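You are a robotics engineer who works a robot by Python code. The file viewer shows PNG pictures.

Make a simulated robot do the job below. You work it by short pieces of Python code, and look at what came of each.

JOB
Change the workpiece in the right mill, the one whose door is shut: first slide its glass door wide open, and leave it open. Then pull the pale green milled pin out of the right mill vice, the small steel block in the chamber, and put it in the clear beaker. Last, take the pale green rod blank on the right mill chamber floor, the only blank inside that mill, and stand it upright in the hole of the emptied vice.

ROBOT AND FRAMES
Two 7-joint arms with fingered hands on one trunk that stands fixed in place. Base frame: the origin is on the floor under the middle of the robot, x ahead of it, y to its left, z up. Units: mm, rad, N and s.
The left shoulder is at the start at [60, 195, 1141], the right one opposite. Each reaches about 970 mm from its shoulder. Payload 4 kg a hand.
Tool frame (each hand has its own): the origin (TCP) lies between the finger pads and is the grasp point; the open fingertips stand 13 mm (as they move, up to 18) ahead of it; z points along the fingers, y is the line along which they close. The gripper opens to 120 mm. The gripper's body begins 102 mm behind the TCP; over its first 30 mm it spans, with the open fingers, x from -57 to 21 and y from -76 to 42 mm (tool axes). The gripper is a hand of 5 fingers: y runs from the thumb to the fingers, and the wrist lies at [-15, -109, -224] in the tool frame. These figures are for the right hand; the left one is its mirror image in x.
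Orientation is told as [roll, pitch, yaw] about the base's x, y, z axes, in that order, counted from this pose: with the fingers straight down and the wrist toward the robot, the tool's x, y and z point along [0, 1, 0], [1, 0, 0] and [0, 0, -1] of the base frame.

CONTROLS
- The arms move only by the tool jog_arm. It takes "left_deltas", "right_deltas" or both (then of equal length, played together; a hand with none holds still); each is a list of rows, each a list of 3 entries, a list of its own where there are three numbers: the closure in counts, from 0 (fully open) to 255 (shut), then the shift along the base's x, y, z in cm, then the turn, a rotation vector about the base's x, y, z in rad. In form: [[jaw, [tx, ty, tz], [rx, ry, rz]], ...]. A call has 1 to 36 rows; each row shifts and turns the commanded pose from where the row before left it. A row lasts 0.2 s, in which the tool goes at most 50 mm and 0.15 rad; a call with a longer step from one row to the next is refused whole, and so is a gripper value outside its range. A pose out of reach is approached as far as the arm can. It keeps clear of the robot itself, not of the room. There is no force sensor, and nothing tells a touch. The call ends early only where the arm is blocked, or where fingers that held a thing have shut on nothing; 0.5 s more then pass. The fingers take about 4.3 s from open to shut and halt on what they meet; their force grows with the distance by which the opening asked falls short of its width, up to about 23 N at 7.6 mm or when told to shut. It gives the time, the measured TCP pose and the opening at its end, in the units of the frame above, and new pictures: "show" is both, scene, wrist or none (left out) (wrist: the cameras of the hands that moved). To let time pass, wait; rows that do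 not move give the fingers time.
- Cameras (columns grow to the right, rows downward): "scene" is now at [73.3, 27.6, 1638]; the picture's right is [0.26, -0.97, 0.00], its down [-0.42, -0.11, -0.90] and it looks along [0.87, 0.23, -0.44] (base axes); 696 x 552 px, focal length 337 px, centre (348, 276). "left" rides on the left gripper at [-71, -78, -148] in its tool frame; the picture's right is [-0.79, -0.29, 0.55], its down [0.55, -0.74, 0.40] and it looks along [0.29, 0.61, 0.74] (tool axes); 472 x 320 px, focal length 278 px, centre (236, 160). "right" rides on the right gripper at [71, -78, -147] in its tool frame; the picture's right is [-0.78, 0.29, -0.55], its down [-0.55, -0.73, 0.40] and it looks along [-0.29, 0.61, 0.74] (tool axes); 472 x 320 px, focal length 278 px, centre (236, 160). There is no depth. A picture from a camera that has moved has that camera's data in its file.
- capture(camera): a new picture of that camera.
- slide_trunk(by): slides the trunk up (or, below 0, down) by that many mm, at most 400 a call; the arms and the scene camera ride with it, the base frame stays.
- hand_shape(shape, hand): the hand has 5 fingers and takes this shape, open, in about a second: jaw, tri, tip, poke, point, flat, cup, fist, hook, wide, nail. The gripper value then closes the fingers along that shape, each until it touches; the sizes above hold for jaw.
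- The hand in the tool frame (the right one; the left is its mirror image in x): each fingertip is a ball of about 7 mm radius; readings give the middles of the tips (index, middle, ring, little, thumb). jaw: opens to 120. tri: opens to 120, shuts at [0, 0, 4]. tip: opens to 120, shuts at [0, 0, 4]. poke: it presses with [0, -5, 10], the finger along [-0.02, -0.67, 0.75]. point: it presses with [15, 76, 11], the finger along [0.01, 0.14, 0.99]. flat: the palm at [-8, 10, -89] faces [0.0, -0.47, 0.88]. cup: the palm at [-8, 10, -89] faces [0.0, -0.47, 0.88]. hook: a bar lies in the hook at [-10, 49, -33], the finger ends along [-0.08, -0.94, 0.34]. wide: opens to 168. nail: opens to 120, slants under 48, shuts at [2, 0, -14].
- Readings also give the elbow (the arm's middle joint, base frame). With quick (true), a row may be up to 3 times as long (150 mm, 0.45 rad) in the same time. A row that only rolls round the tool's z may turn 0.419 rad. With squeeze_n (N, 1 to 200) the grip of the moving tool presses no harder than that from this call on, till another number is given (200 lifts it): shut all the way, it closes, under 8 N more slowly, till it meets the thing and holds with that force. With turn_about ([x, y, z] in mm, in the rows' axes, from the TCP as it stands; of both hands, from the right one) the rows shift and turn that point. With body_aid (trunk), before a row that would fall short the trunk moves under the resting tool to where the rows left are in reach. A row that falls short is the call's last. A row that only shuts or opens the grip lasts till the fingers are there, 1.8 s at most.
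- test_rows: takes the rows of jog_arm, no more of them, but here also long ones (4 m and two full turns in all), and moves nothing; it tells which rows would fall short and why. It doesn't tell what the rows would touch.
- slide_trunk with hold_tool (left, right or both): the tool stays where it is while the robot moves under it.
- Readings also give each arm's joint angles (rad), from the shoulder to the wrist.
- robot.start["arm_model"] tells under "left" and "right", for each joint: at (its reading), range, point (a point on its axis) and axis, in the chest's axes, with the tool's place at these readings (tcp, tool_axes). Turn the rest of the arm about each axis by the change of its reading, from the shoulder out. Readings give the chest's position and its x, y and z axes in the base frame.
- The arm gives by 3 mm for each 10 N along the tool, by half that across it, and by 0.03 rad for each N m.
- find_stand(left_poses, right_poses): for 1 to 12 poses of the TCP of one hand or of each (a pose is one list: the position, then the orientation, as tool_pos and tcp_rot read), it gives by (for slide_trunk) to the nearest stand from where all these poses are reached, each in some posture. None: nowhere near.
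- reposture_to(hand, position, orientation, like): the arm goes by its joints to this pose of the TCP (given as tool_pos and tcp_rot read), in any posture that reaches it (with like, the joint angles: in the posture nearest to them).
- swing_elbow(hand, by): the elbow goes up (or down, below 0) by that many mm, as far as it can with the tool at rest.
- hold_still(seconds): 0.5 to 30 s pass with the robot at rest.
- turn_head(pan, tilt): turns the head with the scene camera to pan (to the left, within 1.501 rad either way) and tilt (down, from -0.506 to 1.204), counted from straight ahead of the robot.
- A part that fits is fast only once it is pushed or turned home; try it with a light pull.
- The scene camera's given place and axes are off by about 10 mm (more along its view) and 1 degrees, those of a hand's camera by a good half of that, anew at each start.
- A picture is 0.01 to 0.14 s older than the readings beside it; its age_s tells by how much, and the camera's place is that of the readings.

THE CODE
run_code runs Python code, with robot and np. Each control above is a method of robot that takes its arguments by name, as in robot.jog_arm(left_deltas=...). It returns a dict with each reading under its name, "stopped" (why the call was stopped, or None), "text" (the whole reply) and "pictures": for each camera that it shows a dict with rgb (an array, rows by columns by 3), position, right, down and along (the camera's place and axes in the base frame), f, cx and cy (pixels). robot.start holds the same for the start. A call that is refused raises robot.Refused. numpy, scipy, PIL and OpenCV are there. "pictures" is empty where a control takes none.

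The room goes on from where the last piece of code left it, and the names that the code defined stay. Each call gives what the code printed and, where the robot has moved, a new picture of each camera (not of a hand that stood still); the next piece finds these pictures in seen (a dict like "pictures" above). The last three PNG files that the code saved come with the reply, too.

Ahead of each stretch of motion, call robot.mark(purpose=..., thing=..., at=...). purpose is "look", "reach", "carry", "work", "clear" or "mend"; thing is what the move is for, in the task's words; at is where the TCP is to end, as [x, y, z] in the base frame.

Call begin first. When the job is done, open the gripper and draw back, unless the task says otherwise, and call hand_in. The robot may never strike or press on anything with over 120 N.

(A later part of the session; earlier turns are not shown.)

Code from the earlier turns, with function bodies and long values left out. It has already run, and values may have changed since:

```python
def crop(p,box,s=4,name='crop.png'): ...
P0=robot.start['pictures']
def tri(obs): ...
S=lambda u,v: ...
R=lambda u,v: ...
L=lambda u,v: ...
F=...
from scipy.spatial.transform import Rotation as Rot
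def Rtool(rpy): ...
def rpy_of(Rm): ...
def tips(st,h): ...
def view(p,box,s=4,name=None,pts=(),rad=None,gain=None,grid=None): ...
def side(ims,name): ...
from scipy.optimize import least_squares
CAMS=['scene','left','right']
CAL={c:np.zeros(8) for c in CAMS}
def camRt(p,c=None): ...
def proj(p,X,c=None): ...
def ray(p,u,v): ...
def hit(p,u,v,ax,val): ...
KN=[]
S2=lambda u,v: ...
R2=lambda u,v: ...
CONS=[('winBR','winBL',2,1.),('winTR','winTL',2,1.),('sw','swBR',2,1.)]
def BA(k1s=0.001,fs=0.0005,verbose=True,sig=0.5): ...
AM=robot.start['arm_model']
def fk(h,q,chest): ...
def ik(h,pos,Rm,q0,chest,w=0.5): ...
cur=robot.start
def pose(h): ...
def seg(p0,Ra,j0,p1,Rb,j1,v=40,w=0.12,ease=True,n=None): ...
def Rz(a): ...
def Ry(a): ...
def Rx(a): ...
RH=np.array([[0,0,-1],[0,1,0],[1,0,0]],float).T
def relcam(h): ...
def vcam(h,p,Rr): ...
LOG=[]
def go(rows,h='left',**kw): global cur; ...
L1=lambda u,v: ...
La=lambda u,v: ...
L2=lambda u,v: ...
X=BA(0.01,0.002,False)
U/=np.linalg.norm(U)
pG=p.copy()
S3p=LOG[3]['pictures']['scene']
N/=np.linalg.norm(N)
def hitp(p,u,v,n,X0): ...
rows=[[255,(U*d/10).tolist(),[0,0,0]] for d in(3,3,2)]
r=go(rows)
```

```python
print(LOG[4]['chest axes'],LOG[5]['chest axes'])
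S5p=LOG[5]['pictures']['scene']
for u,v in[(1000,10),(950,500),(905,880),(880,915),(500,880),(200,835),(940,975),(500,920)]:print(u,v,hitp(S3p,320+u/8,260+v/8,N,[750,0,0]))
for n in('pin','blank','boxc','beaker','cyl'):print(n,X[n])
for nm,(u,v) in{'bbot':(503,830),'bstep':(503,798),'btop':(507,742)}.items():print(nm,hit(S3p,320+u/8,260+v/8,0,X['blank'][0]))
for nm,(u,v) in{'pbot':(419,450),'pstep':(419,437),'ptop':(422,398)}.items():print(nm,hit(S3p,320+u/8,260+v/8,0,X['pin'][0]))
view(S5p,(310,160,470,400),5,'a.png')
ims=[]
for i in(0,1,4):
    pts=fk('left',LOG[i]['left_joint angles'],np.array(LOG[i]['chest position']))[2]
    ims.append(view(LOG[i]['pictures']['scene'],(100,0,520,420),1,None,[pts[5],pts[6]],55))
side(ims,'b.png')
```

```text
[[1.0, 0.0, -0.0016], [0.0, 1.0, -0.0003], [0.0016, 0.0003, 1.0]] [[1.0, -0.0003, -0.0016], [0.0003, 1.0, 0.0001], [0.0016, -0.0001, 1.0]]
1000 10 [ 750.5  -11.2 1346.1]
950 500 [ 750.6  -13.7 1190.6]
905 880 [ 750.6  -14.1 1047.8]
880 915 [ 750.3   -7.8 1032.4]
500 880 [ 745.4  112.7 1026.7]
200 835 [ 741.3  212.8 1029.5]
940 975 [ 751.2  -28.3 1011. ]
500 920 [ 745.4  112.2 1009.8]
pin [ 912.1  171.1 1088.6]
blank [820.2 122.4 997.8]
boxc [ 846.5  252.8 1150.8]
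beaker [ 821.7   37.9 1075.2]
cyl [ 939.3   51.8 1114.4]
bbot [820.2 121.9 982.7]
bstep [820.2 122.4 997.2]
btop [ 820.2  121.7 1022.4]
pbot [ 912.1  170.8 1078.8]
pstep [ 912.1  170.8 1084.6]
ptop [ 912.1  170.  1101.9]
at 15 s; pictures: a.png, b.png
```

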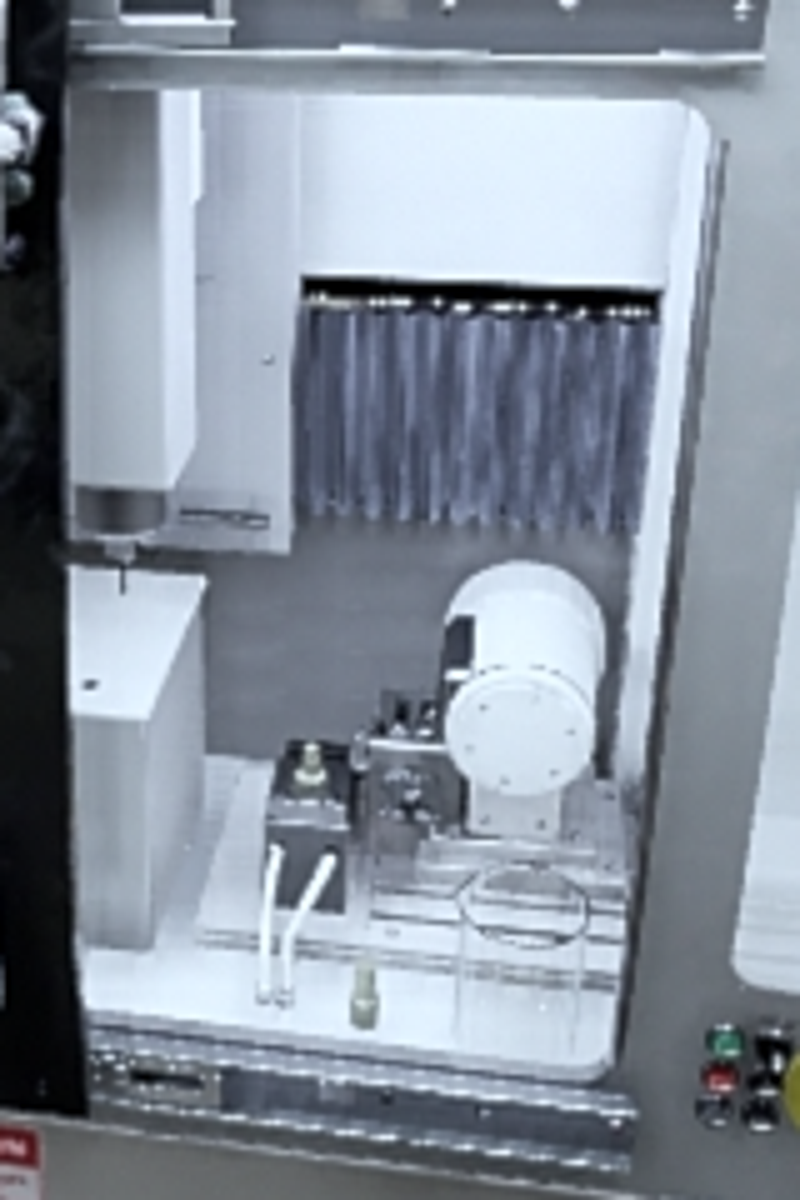

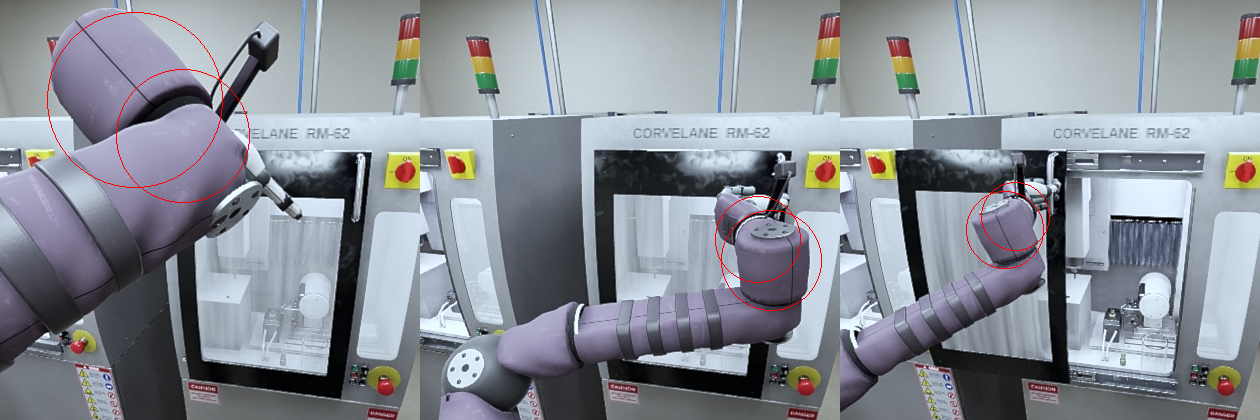

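```python
from scipy.interpolate import PchipInterpolator
from scipy.spatial.transform import Slerp
def RB(yaw,th,tilt=0): return Rz(yaw)@Ry(th)@RH@Rx(tilt)
def path(wps,v=38,w=0.13,ends=(0.5,0.5)):
    # wps: (pos,R,jaw); smooth curve through them, even pace
    Pp=np.array([a[0] for a in wps],float);Rs=Rot.from_matrix([a[1] for a in wps]);J=[a[2] for a in wps]
    d=[max(np.linalg.norm(Pp[i+1]-Pp[i])/(wps[i+1][3] if len(wps[i+1])>3 else v),(Rs[i+1]*Rs[i].inv()).magnitude()/w,abs(J[i+1]-J[i])/14,1e-3) for i in range(len(wps)-1)]
    s=np.r_[0,np.cumsum(d)];n=max(int(np.ceil(s[-1]+1)),2)
    f=PchipInterpolator(s,Pp);g=Slerp(s,Rs)
    while True:
        wt=np.ones(n);wt[0],wt[-1]=ends;tt=np.clip(np.r_[0,np.cumsum(wt)]/wt.sum()*s[-1],0,s[-1])
        PP=f(tt);RR=g(tt)
        if np.linalg.norm(np.diff(PP,axis=0),axis=1).max()<49:break
        n+=1
    return [[int(round(np.interp(tt[i+1],s,J))),((PP[i+1]-PP[i])/10).tolist(),(RR[i+1]*RR[i].inv()).as_rotvec().tolist()] for i in range(n)]
def axes6(h,q):
    m=AM[h];T=np.eye(3)
    for i in range(5):
        a=np.array(m['axis'][i]);T=T@Rot.from_rotvec(a/np.linalg.norm(a)*(q[i]-m['at'][i])).as_matrix()
    return T@m['axis'][5]
print('a6 at LOG1',axes6('left',LOG[1]['left_joint angles']))
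OB={'door':([705,258,970],[765,700,1400]),'doorTop':([725,258,1400],[810,700,1565]),'jamb':([740,-200,900],[790,-12,1650]),'sill':([725,-50,900],[762,400,1030]),'floor':([740,-200,900],[1200,500,982]),'box':([845,251,900],[1100,500,1153]),'spindle':([870,250,1200],[1100,400,1600]),'cyl':([935,0,900],[1100,100,1165]),'blk':([925,80,900],[1050,142,1105]),'vice':([878,146,900],[948,198,1079]),'top':([770,-50,1505],[1000,400,1650]),'hose':([828,152,900],[880,195,1045]),'plate':([850,-100,900],[1100,222,997])}
def sdf(Pt):
    o={}
    for k,(lo,hi) in OB.items():
        d=np.maximum(np.array(lo)-Pt,Pt-np.array(hi));o[k]=np.linalg.norm(np.maximum(d,0),axis=1)+np.minimum(d.max(1),0)
    d=np.c_[np.abs(np.linalg.norm(Pt[:,:2]-BK[:2],axis=1)-BKR),np.maximum(Pt[:,2]-BK[2],0)];o['beaker']=np.linalg.norm(d,axis=1)
    return o
BK=np.array([822,38,1076.]);BKR=36
def cap(a,b,r,nm,n=6):return [(np.array(a,float)+(np.array(b,float)-a)*t,r,nm) for t in np.linspace(0,1,n)]
def handpts(gap):
    g=gap/2+7
    H=cap([-74,-84,-155],[-20,-60,-160],22,'cam',3)+cap([15,-109,-224],[15,-35,-125],38,'l7')
    H+=cap([0,-g,4],[0,-g-10,-15],8,'thumb',3)+cap([0,-g-10,-15],[0,-g*.7-18,-50],11,'thumb',3)+cap([0,-g*.7-18,-50],[0,-30,-100],19,'thumbB',3)
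    for x in(-6,11):H+=cap([x,g,5],[x,g+12,-15],8,'fing',3)+cap([x,g+12,-15],[x,g*.7+26,-45],10,'fing',3)+cap([x,g*.7+26,-45],[x-4,28,-90],13,'fing',3)
    for x in(28,45):H+=cap([x,28,-90],[x,30,-45],13,'ring',3)+cap([x,30,-45],[x,-5,-35],11,'ring',3)
    for x in(-4,18,38):H+=cap([x,20,-95],[x,-25,-125],20,'palm',3)
    return H
def check(p,Rr,q,gap=30,ch=None):
    ch=np.array(cur['chest position']) if ch is None else ch
    q,e=ik('left',p,Rr,q,ch);pts=fk('left',q,ch)[2];a=axes6('left',q)*SG6
    Bd=[(p+Rr@c,r,n) for c,r,n in handpts(gap)]+cap(pts[5]-20*a,pts[5]+80*a,42,'wrist')+cap(pts[4],pts[5]+65*a,42,'fore')
    o=sdf(np.array([b[0] for b in Bd]));rr=np.array([b[1] for b in Bd])
    res=sorted([(round((v-rr).min()),k,Bd[int((v-rr).argmin())][2]) for k,v in o.items()])
    return q,e,res,pts
SG6=-np.sign(axes6('left',LOG[1]['left_joint angles'])[2])
def sim(rows,every=2,start=None):
    pp,RR=pose('left');q=np.array(cur['left_joint angles'])
    for i,r in enumerate(rows):
        pp=pp+np.array(r[1])*10;RR=Rot.from_rotvec(r[2]).as_matrix()@RR
        q,e,res,pts=check(pp,RR,q,max(120*(1-r[0]/255),10))
        if i%every==0 or i==len(rows)-1:print(i,pp,q.round(2).tolist(),round(e,1),'el',pts[3].round(),res[:3])
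p,Rr=pose('left')
Rp=RB(-20,52)
W1=np.array([670,130,1310.])
rows=path([(p,Rr,172),(p-65*Rr[:,2],Rr,172,25),(W1,Rp,172)])
rows2=path([(W1,Rp,0),([830,150,1180],Rp,150),([912,171,1098],Rp,190)])
print(len(rows),len(rows2),robot.test_rows(left_deltas=rows+seg(W1,Rp,172,[912,171,1098],Rp,172))['text'])
sim(rows+rows2)
```

```text
a6 at LOG1 [-0.   0.1  1. ]
13 15 every row is in reach
left fingertips at the last pose, as now bent (base frame): [[917.0, 180.0, 1096.0], [903.0, 181.0, 1090.0], [890.0, 185.0, 1081.0], [871.0, 197.0, 1083.0], [909.0, 175.0, 1096.0]]
0 [ 732.3  280.5 1497.8] [1.02, 0.83, 1.77, 1.74, -2.45, 1.02, 2.81] 0.0 el [ 227.  462. 1303.] [(-31, 'doorTop', 'fing'), (14, 'top', 'fing'), (39, 'door', 'ring')]
2 [ 691.1  298.4 1497.6] [1.17, 0.84, 1.91, 1.86, -2.41, 1.05, 2.79] 0.0 el [ 194.  484. 1296.] [(10, 'doorTop', 'fing'), (54, 'door', 'ring'), (55, 'top', 'fing')]
4 [ 680.6  296.5 1492.5] [1.19, 0.77, 1.95, 1.85, -2.23, 1.11, 2.66] 0.0 el [ 181.  477. 1318.] [(20, 'doorTop', 'fing'), (66, 'door', 'ring'), (66, 'top', 'fing')]
6 [ 675.6  276.9 1466.8] [1.14, 0.68, 1.93, 1.82, -2.02, 1.23, 2.52] 0.0 el [ 181.  457. 1347.] [(25, 'doorTop', 'fing'), (49, 'door', 'fing'), (77, 'top', 'fing')]
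8 [ 672.2  239.6 1422.3] [1.01, 0.6, 1.82, 1.81, -1.86, 1.35, 2.46] 0.0 el [ 193.  430. 1371.] [(18, 'door', 'fing'), (28, 'doorTop', 'fing'), (106, 'top', 'fing')]
10 [ 670.4  184.  1362.6] [0.76, 0.59, 1.61, 1.8, -1.76, 1.51, 2.45] 0.0 el [ 228.  393. 1383.] [(35, 'door', 'fing'), (53, 'doorTop', 'fing'), (141, 'top', 'fing')]
12 [ 670.  130. 1310.] [0.5, 0.66, 1.43, 1.77, -1.73, 1.66, 2.47] 0.0 el [ 272.  356. 1376.] [(76, 'door', 'fing'), (99, 'doorTop', 'fing'), (131, 'jamb', 'thumb')]
14 [ 681.4  130.5 1305.2] [0.48, 0.68, 1.4, 1.74, -1.75, 1.65, 2.46] 0.0 el [ 279.  353. 1371.] [(44, 'door', 'fing'), (75, 'doorTop', 'fing'), (106, 'jamb', 'thumb')]
16 [ 703.5  132.4 1290. ] [0.45, 0.72, 1.35, 1.7, -1.8, 1.63, 2.45] 0.0 el [ 293.  349. 1361.] [(41, 'door', 'fing'), (80, 'doorTop', 'fing'), (98, 'jamb', 'thumb')]
18 [ 732.2  135.8 1266.6] [0.43, 0.78, 1.29, 1.64, -1.85, 1.59, 2.44] 0.0 el [ 310.  345. 1345.] [(40, 'door', 'fing'), (86, 'jamb', 'cam'), (88, 'doorTop', 'palm')]
20 [ 766.   140.3 1237.1] [0.39, 0.86, 1.22, 1.57, -1.92, 1.54, 2.42] 0.0 el [ 329.  337. 1325.] [(40, 'door', 'fing'), (72, 'jamb', 'cam'), (96, 'spindle', 'fing')]
22 [ 803.4  145.8 1203.7] [0.36, 0.94, 1.15, 1.47, -1.98, 1.47, 2.4] 0.0 el [ 349.  326. 1302.] [(42, 'door', 'ring'), (69, 'spindle', 'fing'), (70, 'jamb', 'cam')]
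24 [ 844.   152.8 1167. ] [0.31, 1.04, 1.09, 1.32, -2.04, 1.39, 2.36] 0.0 el [ 369.  309. 1274.] [(35, 'door', 'ring'), (42, 'spindle', 'fing'), (46, 'box', 'fing')]
26 [ 897.6  167.  1112.7] [0.24, 1.19, 1.0, 1.07, -2.09, 1.26, 2.29] 0.0 el [ 393.  278. 1233.] [(15, 'vice', 'fing'), (18, 'box', 'fing'), (26, 'blk', 'thumb')]
27 [ 912.  171. 1098.] [0.21, 1.23, 0.98, 0.97, -2.09, 1.22, 2.26] 0.0 el [ 399.  264. 1221.] [(0, 'vice', 'fing'), (11, 'box', 'ring'), (12, 'blk', 'thumb')]
at 15 s; pictures: scene
```

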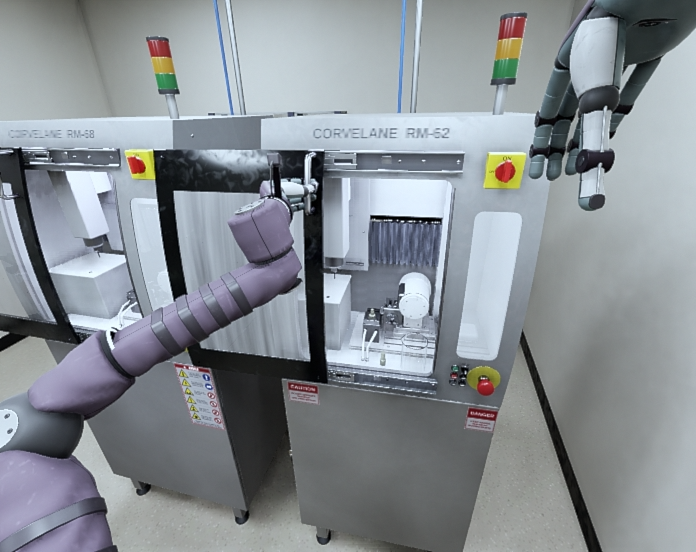

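```python
p,Rr=pose('left')
robot.mark(purpose='clear',thing="handle of the right mill's glass door",at=(p-65*Rr[:,2]).round().tolist())
r=go([[240,(-U*0.5).tolist(),[0,0,0]],[170,[0,0,0],[0,0,0]]])
print(r['left_fingertips'])
if r['left_finger_gap']>34:
    p,Rr=pose('left')
    rows=path([(p,Rr,170),(p-55*Rr[:,2],Rr,170,22),(W1,Rp,60)])
    k=3
    robot.mark(purpose='reach',thing="pale green milled pin in the right mill vice",at=[912,171,1098])
    r=go(rows)
    view(LOG[-2]['pictures']['left'],(160,110,400,320),3,'a.png')
```

```text
6 stopped None [743.1, 275.2, 1496.2] [-1.573, 0.003, 1.154] gap 40.1 q [0.965, 0.827, 1.737, 1.702, -2.456, 1.028, 2.815] elbow [236.0, 455.0, 1306.7] chest [0.6, 1.0, 1141.3]
[[-6.3, 27.2, 4.7], [10.8, 27.1, 5.3], [27.3, 26.9, 0.4], [41.9, 30.0, -15.0], [-0.2, -27.8, 3.7]]
7 stopped None [668.5, 130.8, 1313.4] [-0.665, 0.001, 1.222] gap 90.4 q [0.482, 0.609, 1.389, 1.758, -1.686, 1.628, 2.47] elbow [261.1, 350.9, 1385.7] chest [1.4, 1.1, 1140.8]
at 20 s; pictures: scene, left, a.png
```

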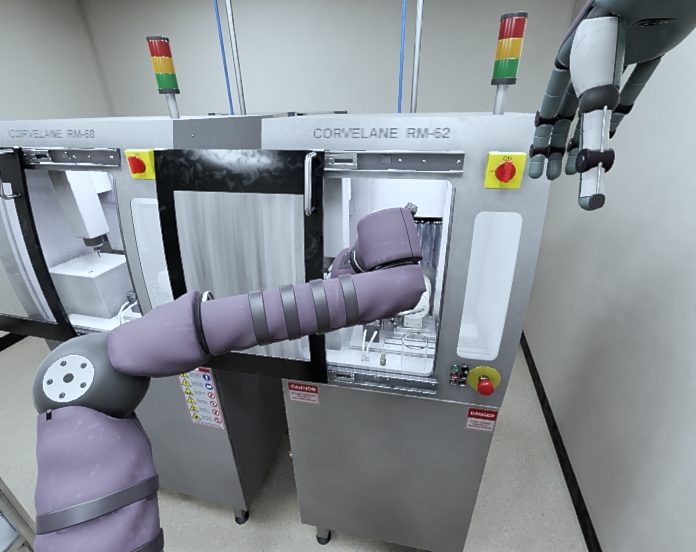

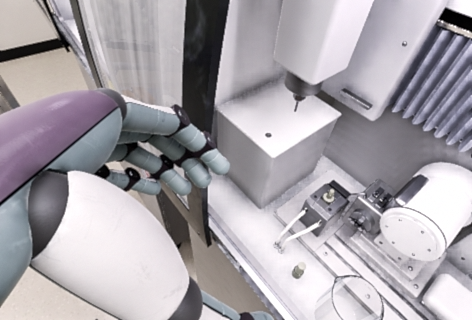

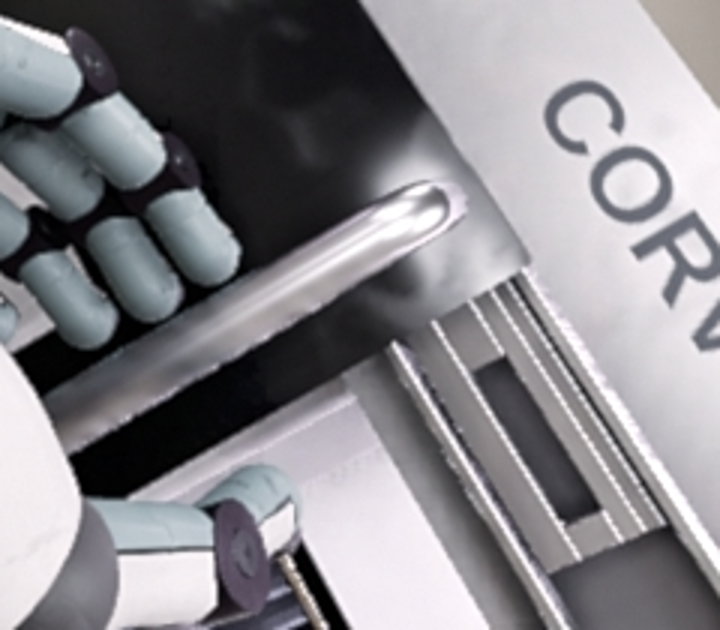

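```python
L7p=LOG[7]['pictures']['left']
view(L7p,(250,160,410,320),7,'a.png',[X[n] for n in('pin','blank','beaker','cyl')])
view(L7p,(200,60,472,300),4,'b.png',[X[n] for n in('hole','boxc','cyl')])
view(S5p,(320,260,460,400),8,'c.png')
```

```text
at 20 s; pictures: a.png, b.png, c.png
```

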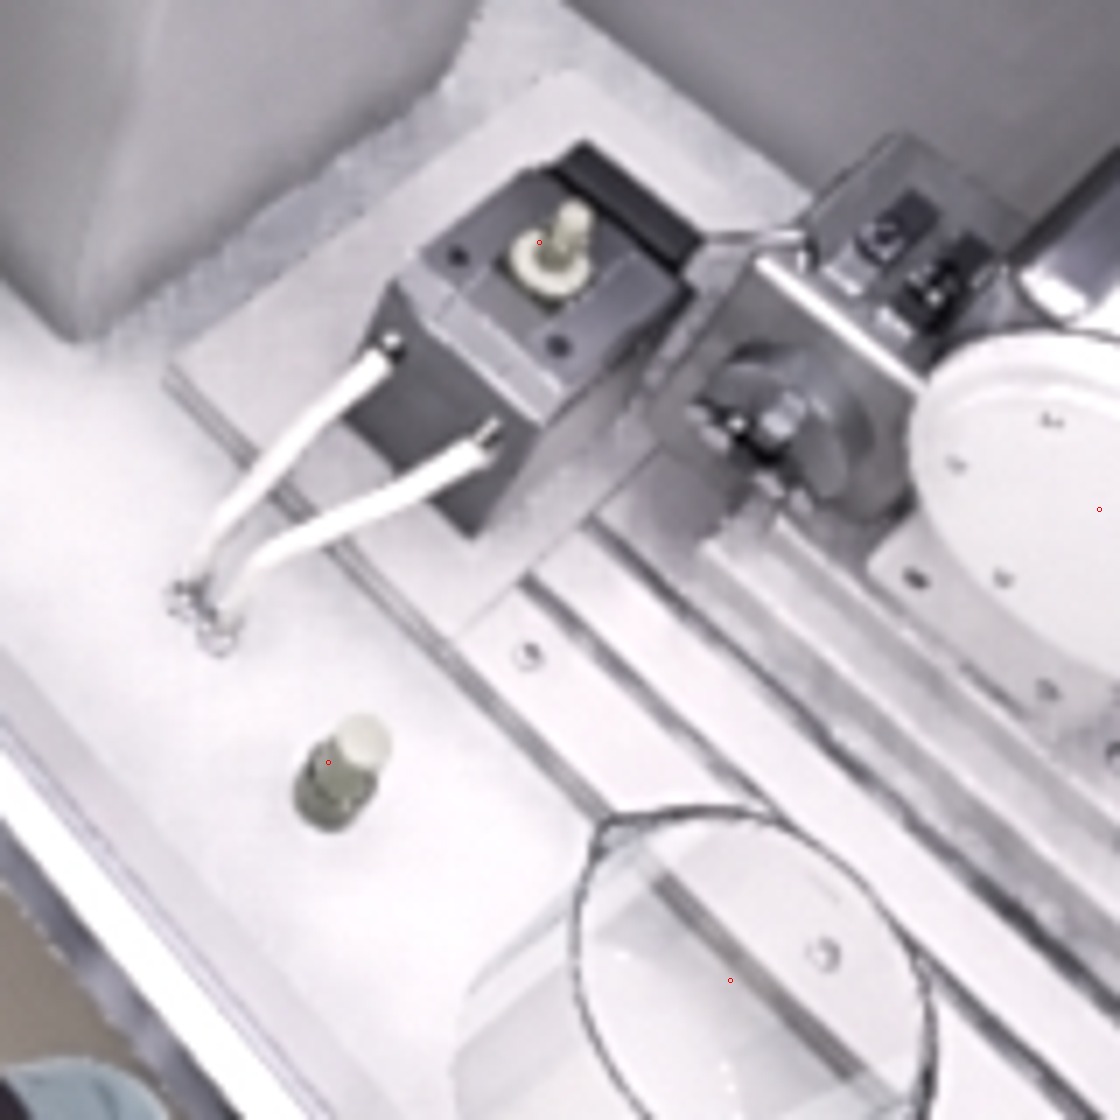

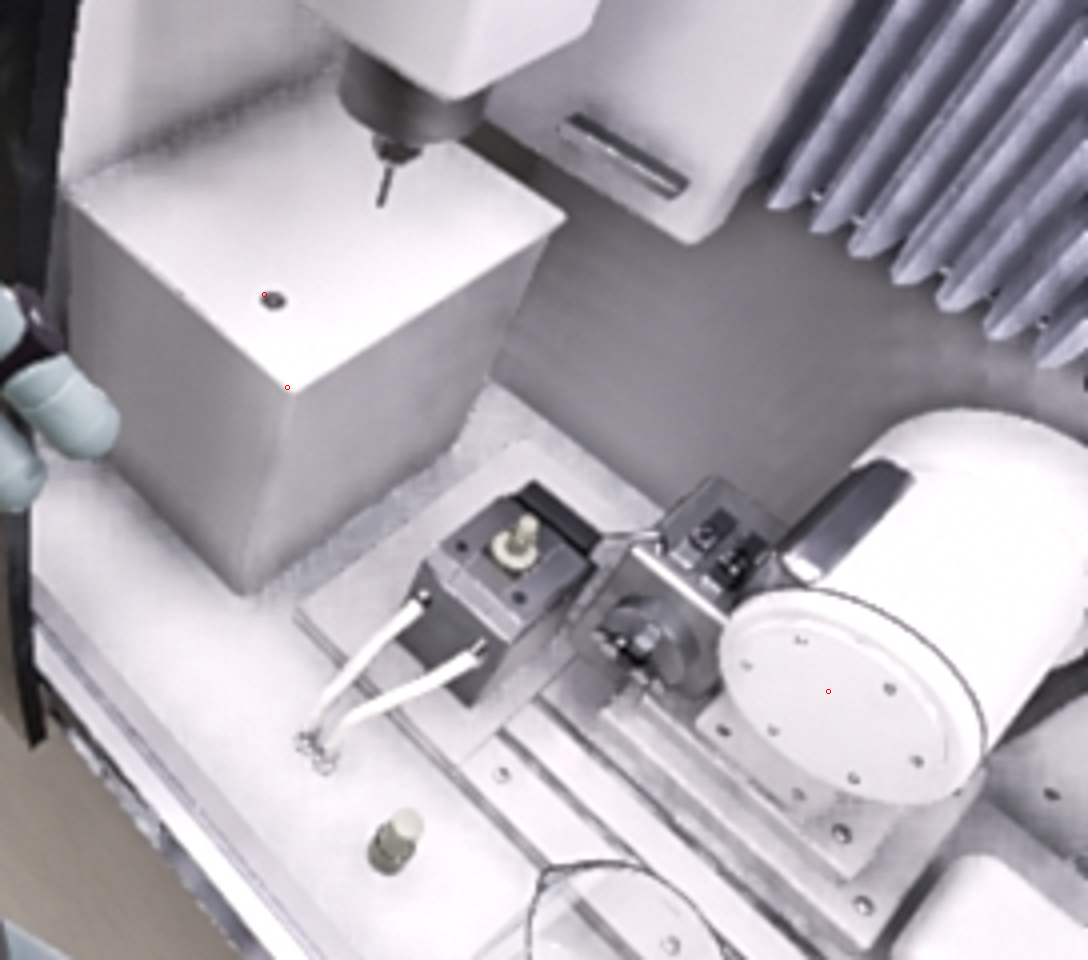

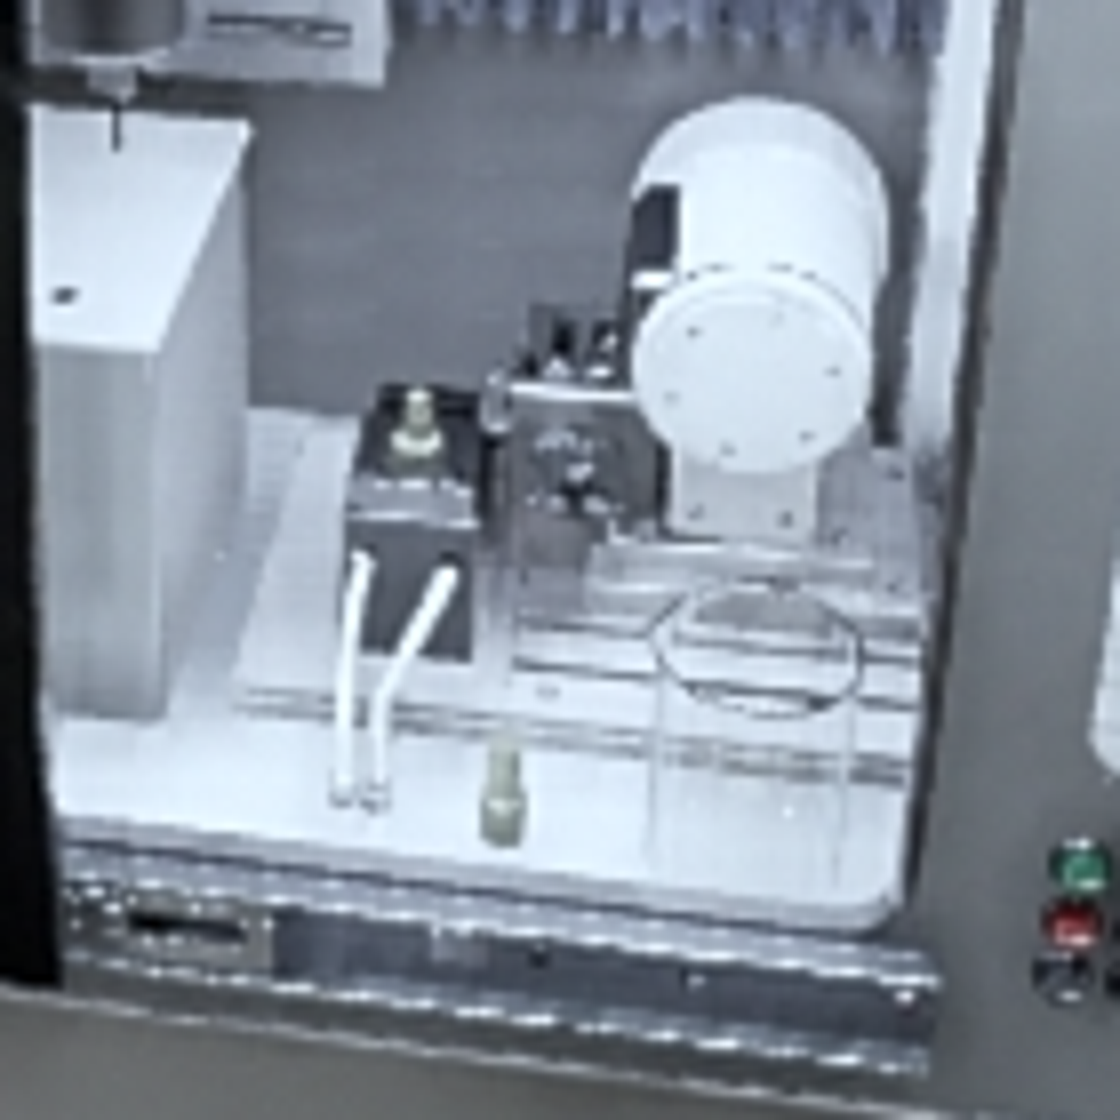

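```python
A7=lambda u,v:(L7p,250+u/7,160+v/7);B7=lambda u,v:(L7p,200+u/4,60+v/4);S5=lambda u,v:(S5p,320+u/8,260+v/8)
for n in('pin','blank','cyl','estop2'):F.pop(n,None)
F['hole']+=[B7(273,300),S5(65,295)];F['boxc']+=[B7(292,393),S5(155,351)]
F['boxb']=[B7(567,216),S5(250,121)];F['tool']=[B7(380,207),S5(117,150)]
F['c1']=[B7(801,640),S5(693,331)];F['c2']=[B7(746,665),S5(672,398)];F['c3']=[B7(773,731),S5(728,448)];F['c4']=[B7(853,778),S5(807,436)];F['c5']=[B7(917,762),S5(833,371)];F['c6']=[B7(890,688),S5(777,318)]
F['s1']=[B7(724,731),S5(696,513)];F['s2']=[A7(528,655),S5(547,691)]
F['vbr']=[A7(473,542),S5(471,661)];F['vtl']=[A7(584,140),S5(383,384)]
F['ptop']=[A7(575,214),S5(420,396)];F['pcol']=[A7(551,262),S5(418,437)]
F['btop']=[A7(363,742),S5(505,742)]
F['beaker']+=[S5(757,649)]
F['blkTL']=[A7(757,258),S5(510,386)]
def BA(verbose=(),sig=0.5,k1s=0.005,fs=0.001):
    names=list(F); X0=np.array([tri(F[n])[0] for n in names])
    pics={id(o[0]):o[0] for n in names for o in F[n]};ids=list(pics)
    sg={'scene':[6,6,10,.012,.012,.012,k1s,fs],'left':[4,4,7,.008,.008,.008,k1s,fs],'right':[4,4,7,.008,.008,.008,k1s,fs]}
    n0=24+6*len(ids)
    def res(x):
        C={c:x[8*i:8*i+8] for i,c in enumerate(CAMS)};XX=x[n0:].reshape(-1,3);r=[]
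        D=x[24:n0].reshape(-1,6);r.append((D/[.5,.5,.5,.002,.002,.002]).ravel())
        for c in CAMS:r.append(C[c]/sg[c])
        for p,u,v,Y,s in KN:r.append((proj(p,Y,C[p['cam']])-[u,v])/s)
        for j,i in enumerate(ids):
            p=pics[i];k,uv=OBS[i];r.append(((proj(p,XX[k],C[p['cam']]+np.r_[D[j],0,0])-uv)/sig).ravel())
        for a,b,ax,s in CONS:r.append([(XX[names.index(a)][ax]-XX[names.index(b)][ax])/s])
        return np.concatenate(r)
    OBS={i:([k for k,n in enumerate(names) for o in F[n] if id(o[0])==i],np.array([o[1:] for n in names for o in F[n] if id(o[0])==i])) for i in ids}
    s=least_squares(res,np.r_[np.concatenate([CAL[c] for c in CAMS]),np.zeros(6*len(ids)),X0.ravel()],loss='soft_l1',f_scale=2,x_scale='jac',max_nfev=40)
    for i,c in enumerate(CAMS):CAL[c]=s.x[8*i:8*i+8];print(c,CAL[c][:3],np.degrees(CAL[c][3:6]).round(2).tolist(),CAL[c][6:].round(4).tolist())
    print('cost',s.cost)
    X=dict(zip(names,s.x[n0:].reshape(-1,3)))
    for n in verbose:print(n,X[n],[(proj(p,X[n])-[u,v]).round(1).tolist() for p,u,v in F[n]])
    return X
CONS+=[('ptop','pcol',0,.5),('ptop','pcol',1,.5),('boxc','boxb',2,1.)]
X=BA(['hole','boxc','boxb','tool','c1','c4','s2','vbr','vtl','ptop','pcol','btop','beaker','blkTL','hb','ht','winTR'])
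print([(proj(p,Y)-[u,v]).round(1).tolist() for p,u,v,Y,s in KN if p['cam']=='left'])
```

```text
scene [ 1.   3.3 -9.8] [-0.44, 0.17, 1.16] [0.0007, 0.0]
left [ 5.2 -5.6  3.1] [-0.3, 0.18, -0.29] [0.0008, 0.0]
right [  0.3   2.3 -17.3] [-0.79, -0.04, -0.06] [-0.0016, -0.0001]
cost 36.23129064856331
hole [ 874.8  294.9 1150.9] [[0.8, 0.2], [0.0, 0.1], [-0.3, 0.1], [-0.0, 0.4], [-0.3, -0.6], [0.1, 0.0]]
boxc [ 848.8  252.7 1149. ] [[0.2, -0.1], [0.0, 0.2], [0.3, 0.5], [-0.3, 0.5], [-0.1, -0.8], [0.5, -0.3]]
boxb [1029.4  262.2 1149.1] [[-0.2, -0.8], [0.4, 0.4]]
tool [ 915.5  284.2 1190.5] [[-0.3, -0.8], [0.5, 0.2]]
c1 [ 941.1   71.9 1125.7] [[-0.4, -0.9], [0.6, 0.1]]
c4 [ 942.7   27.7 1084.9] [[-0.4, -0.9], [0.5, 0.1]]
s2 [885.  114.2 995.5] [[-0.2, -0.8], [0.4, 0.1]]
vbr [896.5 144.1 995.6] [[-0.3, -0.8], [0.7, 0.1]]
vtl [ 957.8  191.4 1076.4] [[-0.3, -0.8], [0.6, 0.1]]
ptop [ 920.2  171.  1097.6] [[-0.2, -0.5], [0.3, -0.1]]
pcol [ 920.2  170.9 1077.9] [[-0.3, -0.9], [0.5, 0.2]]
btop [ 823.   121.  1019.3] [[-0.2, -0.8], [0.5, 0.1]]
beaker [ 826.4   37.2 1071.7] [[0.4, -0.1], [-0.2, 0.4], [-0.4, 0.4], [0.5, 0.4], [0.5, 0.0]]
blkTL [ 963.8  141.6 1078.5] [[-0.4, -0.9], [0.8, 0.1]]
hb [ 740.6  -22.8 1444.3] [[0.5, -0.5], [-0.1, 0.6], [-0.3, 0.3]]
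ht [ 761.7  -19.5 1551.7] [[0.1, 0.1], [0.3, 0.4], [0.2, 0.2]]
winTR [ 776.5    3.  1470.9] [[0.3, 0.6], [-0.4, -0.4], [0.8, 0.5], [0.2, 0.1]]
[[1.8, 0.3], [3.4, -0.8], [1.4, 0.4], [-0.6, -1.1], [-2.1, 0.1], [-0.1, 0.0], [-1.0, -0.9], [-1.0, 0.5], [0.5, -0.5], [-1.7, 1.4]]
at 20 s; pictures: none, as the robot has not moved
```

```python
r=robot.hand_shape(shape='tip',hand='left');cur=r;print(r['left_tool_pos'],r['left_tcp_rot'],r['left_finger_gap'],r['left_fingertips'])
OB['vice']=([893,143,900],[962,193,1075]);OB['blk']=([945,80,900],[1050,145,1095]);OB['box']=([847,251,900],[1100,500,1151])
CMD=[W1.copy(),Rp.copy()]
Rp2=RB(-25,52)
W2=np.array([850,150,1165.])
p,Rr=pose('left');j0=int(round(255*(1-r['left_finger_gap']/120)));j0=max(j0,0)
rows=path([(p,Rr,j0),(W2,Rp2,165)])
sim(rows+seg(W2,Rp2,165,[918,172,1093],Rp2,190),3)
print(proj(vcam('left',W2,Rp2),X['ptop']),proj(vcam('left',W2,Rp2),X['btop']),len(rows))
```

```text
[668.8, 130.6, 1313.5] [-0.662, 0.0, 1.226] 117.8 [[-0.1, 66.9, 4.9], [9.1, -7.0, -50.1], [24.1, -10.6, -61.1], [38.0, -11.5, -66.6], [-0.2, -67.2, 1.7]]
0 [ 676.3  131.4 1307.3] [0.47, 0.63, 1.37, 1.74, -1.7, 1.62, 2.46] 0.0 el [ 268.  352. 1383.] [(43, 'door', 'fing'), (75, 'doorTop', 'fing'), (109, 'jamb', 'thumb')]
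3 [ 721.6  136.3 1270.2] [0.44, 0.73, 1.28, 1.68, -1.8, 1.54, 2.44] 0.0 el [ 295.  349. 1358.] [(36, 'door', 'fing'), (86, 'doorTop', 'fing'), (93, 'jamb', 'thumb')]
6 [ 766.9  141.1 1233.1] [0.4, 0.83, 1.19, 1.59, -1.89, 1.47, 2.4] 0.0 el [ 321.  343. 1331.] [(37, 'door', 'fing'), (76, 'jamb', 'cam'), (91, 'spindle', 'fing')]
9 [ 812.2  146.  1195.9] [0.36, 0.93, 1.12, 1.46, -1.96, 1.38, 2.35] 0.0 el [ 346.  330. 1302.] [(37, 'door', 'ring'), (62, 'spindle', 'fing'), (70, 'box', 'fing')]
12 [ 850.  150. 1165.] [0.32, 1.02, 1.06, 1.32, -2.01, 1.3, 2.3] 0.0 el [ 365.  315. 1277.] [(34, 'door', 'ring'), (40, 'spindle', 'fing'), (49, 'box', 'fing')]
15 [ 906.7  168.3 1105. ] [0.25, 1.18, 0.98, 1.05, -2.06, 1.16, 2.21] 0.0 el [ 392.  282. 1230.] [(9, 'box', 'ring'), (11, 'vice', 'fing'), (24, 'spindle', 'palm')]
16 [ 918.  172. 1093.] [0.23, 1.22, 0.97, 0.97, -2.06, 1.13, 2.18] 0.0 el [ 397.  272. 1220.] [(-1, 'vice', 'fing'), (2, 'box', 'ring'), (27, 'blk', 'thumb')]
[269.5 204.7] [223.7 342.8] 13
at 21 s; pictures: scene, left
```

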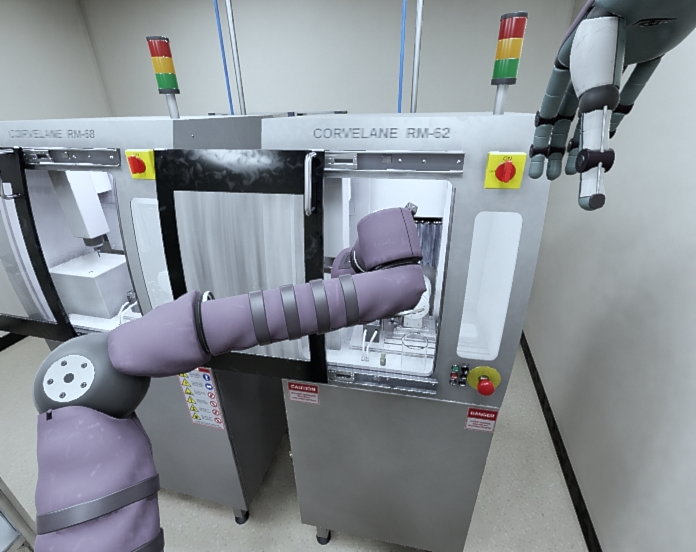

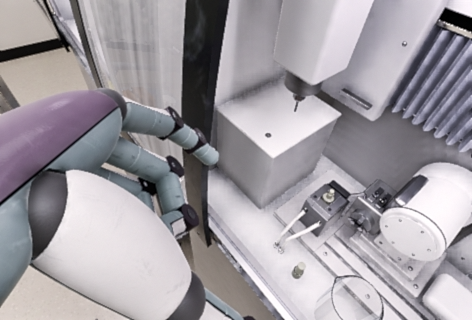

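```python
def handpts(gap):
    g=gap/2+7
    H=cap([-74,-84,-155],[-20,-60,-160],22,'cam',3)+cap([15,-109,-224],[15,-35,-125],38,'l7')
    H+=cap([0,-g,4],[0,-g-10,-15],8,'thumb',3)+cap([0,-g-10,-15],[0,-g*.7-18,-50],11,'thumb',3)+cap([0,-g*.7-18,-50],[0,-30,-100],19,'thumbB',3)
    H+=cap([0,g,5],[-2,g+12,-15],8,'fing',3)+cap([-2,g+12,-15],[-6,g*.7+26,-45],10,'fing',3)+cap([-6,g*.7+26,-45],[-11,28,-90],13,'fing',3)
    for x in(10,28,45):H+=cap([x,22,-90],[x,34,-50],13,'ring',3)+cap([x,34,-50],[x,8,-38],11,'ring',3)+cap([x,8,-38],[x-3,-10,-58],10,'ring',3)
    for x in(-4,18,38):H+=cap([x,15,-95],[x,-25,-125],20,'palm',3)
    return H
p,Rr=pose('left')
rows=path([(p,Rr,0),(W2,Rp,165)])
r=go(rows);print(r['left_fingertips'])
L8p=r['pictures']['left']
view(L8p,(170,130,370,320),6,'a.png',[X[n] for n in('ptop','pcol','vbr','vtl','s2','blkTL')]+list(tips(r,'left')[[0,4]]))
```

```text
8 stopped None [847.5, 150.1, 1163.9] [-0.668, -0.002, 1.216] gap 43.0 q [0.284, 1.025, 1.04, 1.306, -2.012, 1.365, 2.367] elbow [367.1, 304.0, 1277.4] chest [1.8, 0.7, 1139.1]
[[0.1, 26.3, 5.2], [9.6, -6.8, -56.2], [23.7, -9.9, -65.9], [37.3, -10.7, -72.8], [0.3, -30.2, 4.1]]
at 24 s; pictures: scene, left, a.png
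```

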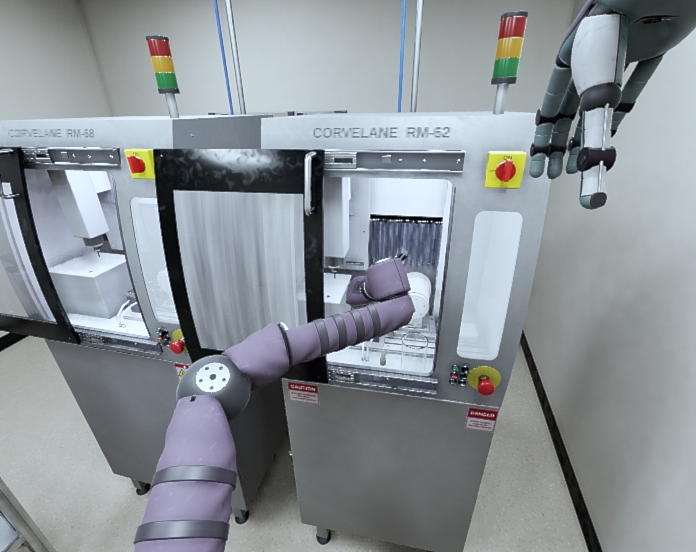

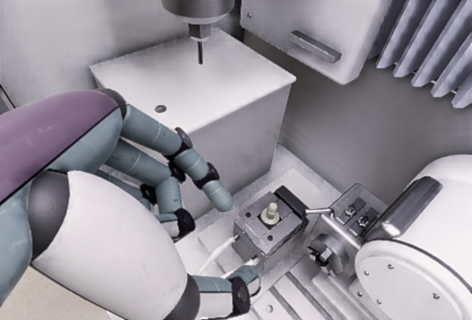

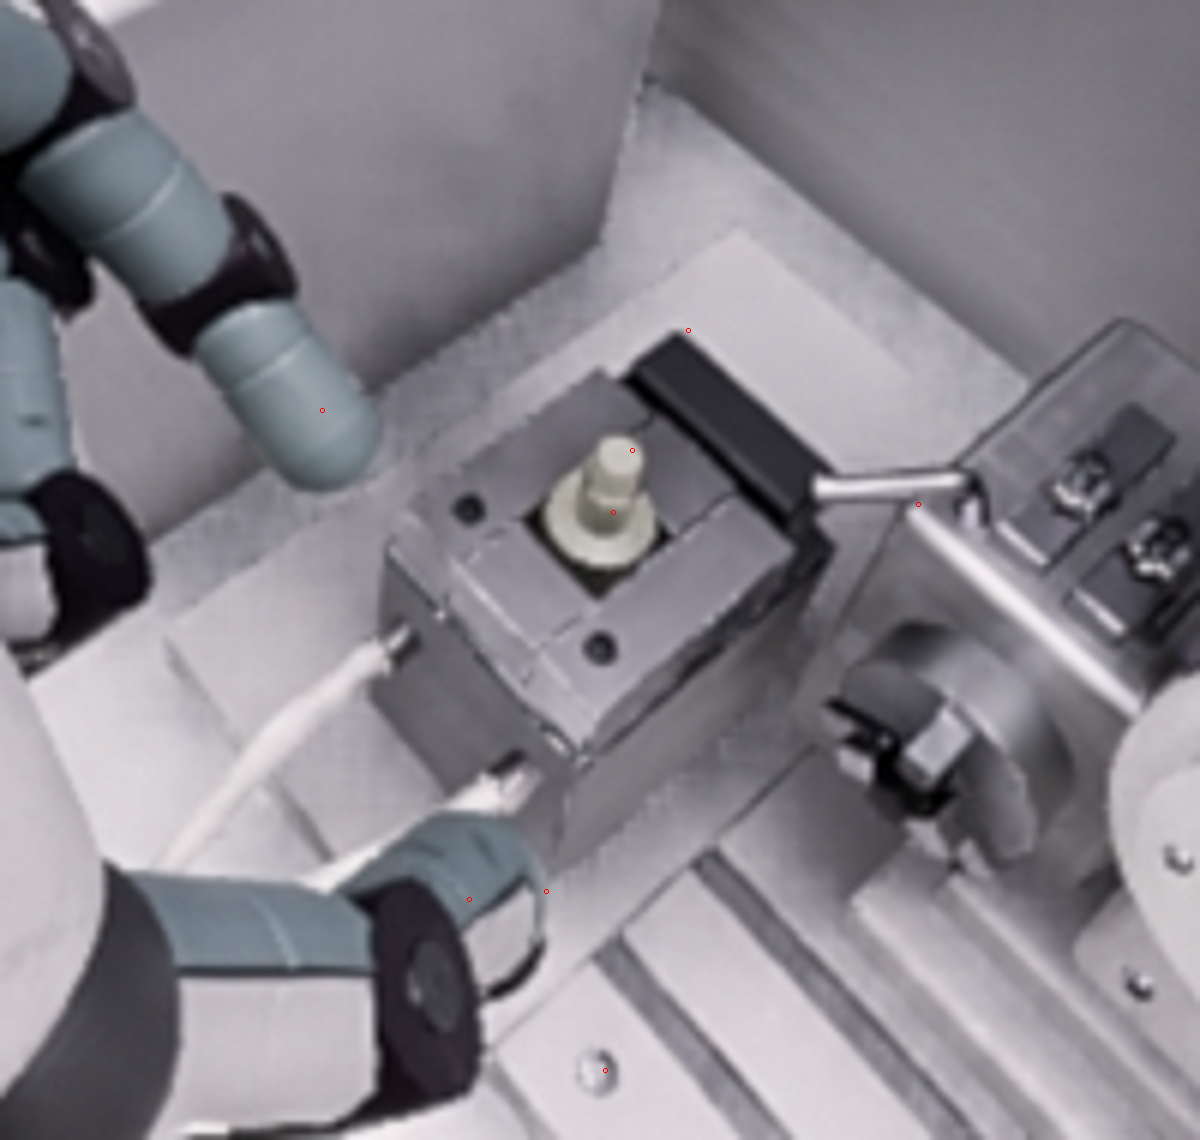

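```python
c=robot.capture(camera='left');print(c.keys());
L8b=c['pictures']['left'];L8b['cam']='left';print(L8b['position'],L8p['position'],L8b['along'].round(4).tolist(),L8p['along'].round(4).tolist(),c.get('left_fingertips'),c.get('left_tool_pos'))
view(L8b,(130,30,320,130),6,'a.png',[X[n] for n in('hole','tool','boxb')])
view(L8b,(340,230,472,320),6,'b.png',[X[n] for n in('c1','c2','c6','s1')])
view(L8b,(195,170,325,300),9,'c.png')
```

```text
dict_keys(['stopped', 'text', 'taken', 'pictures'])
[ 787.2   88.4 1322.6] [ 787.2   88.4 1322.6] [0.4281, 0.4968, -0.755] [0.4281, 0.4968, -0.755] None None
at 24 s; pictures: a.png, b.png, c.png
```

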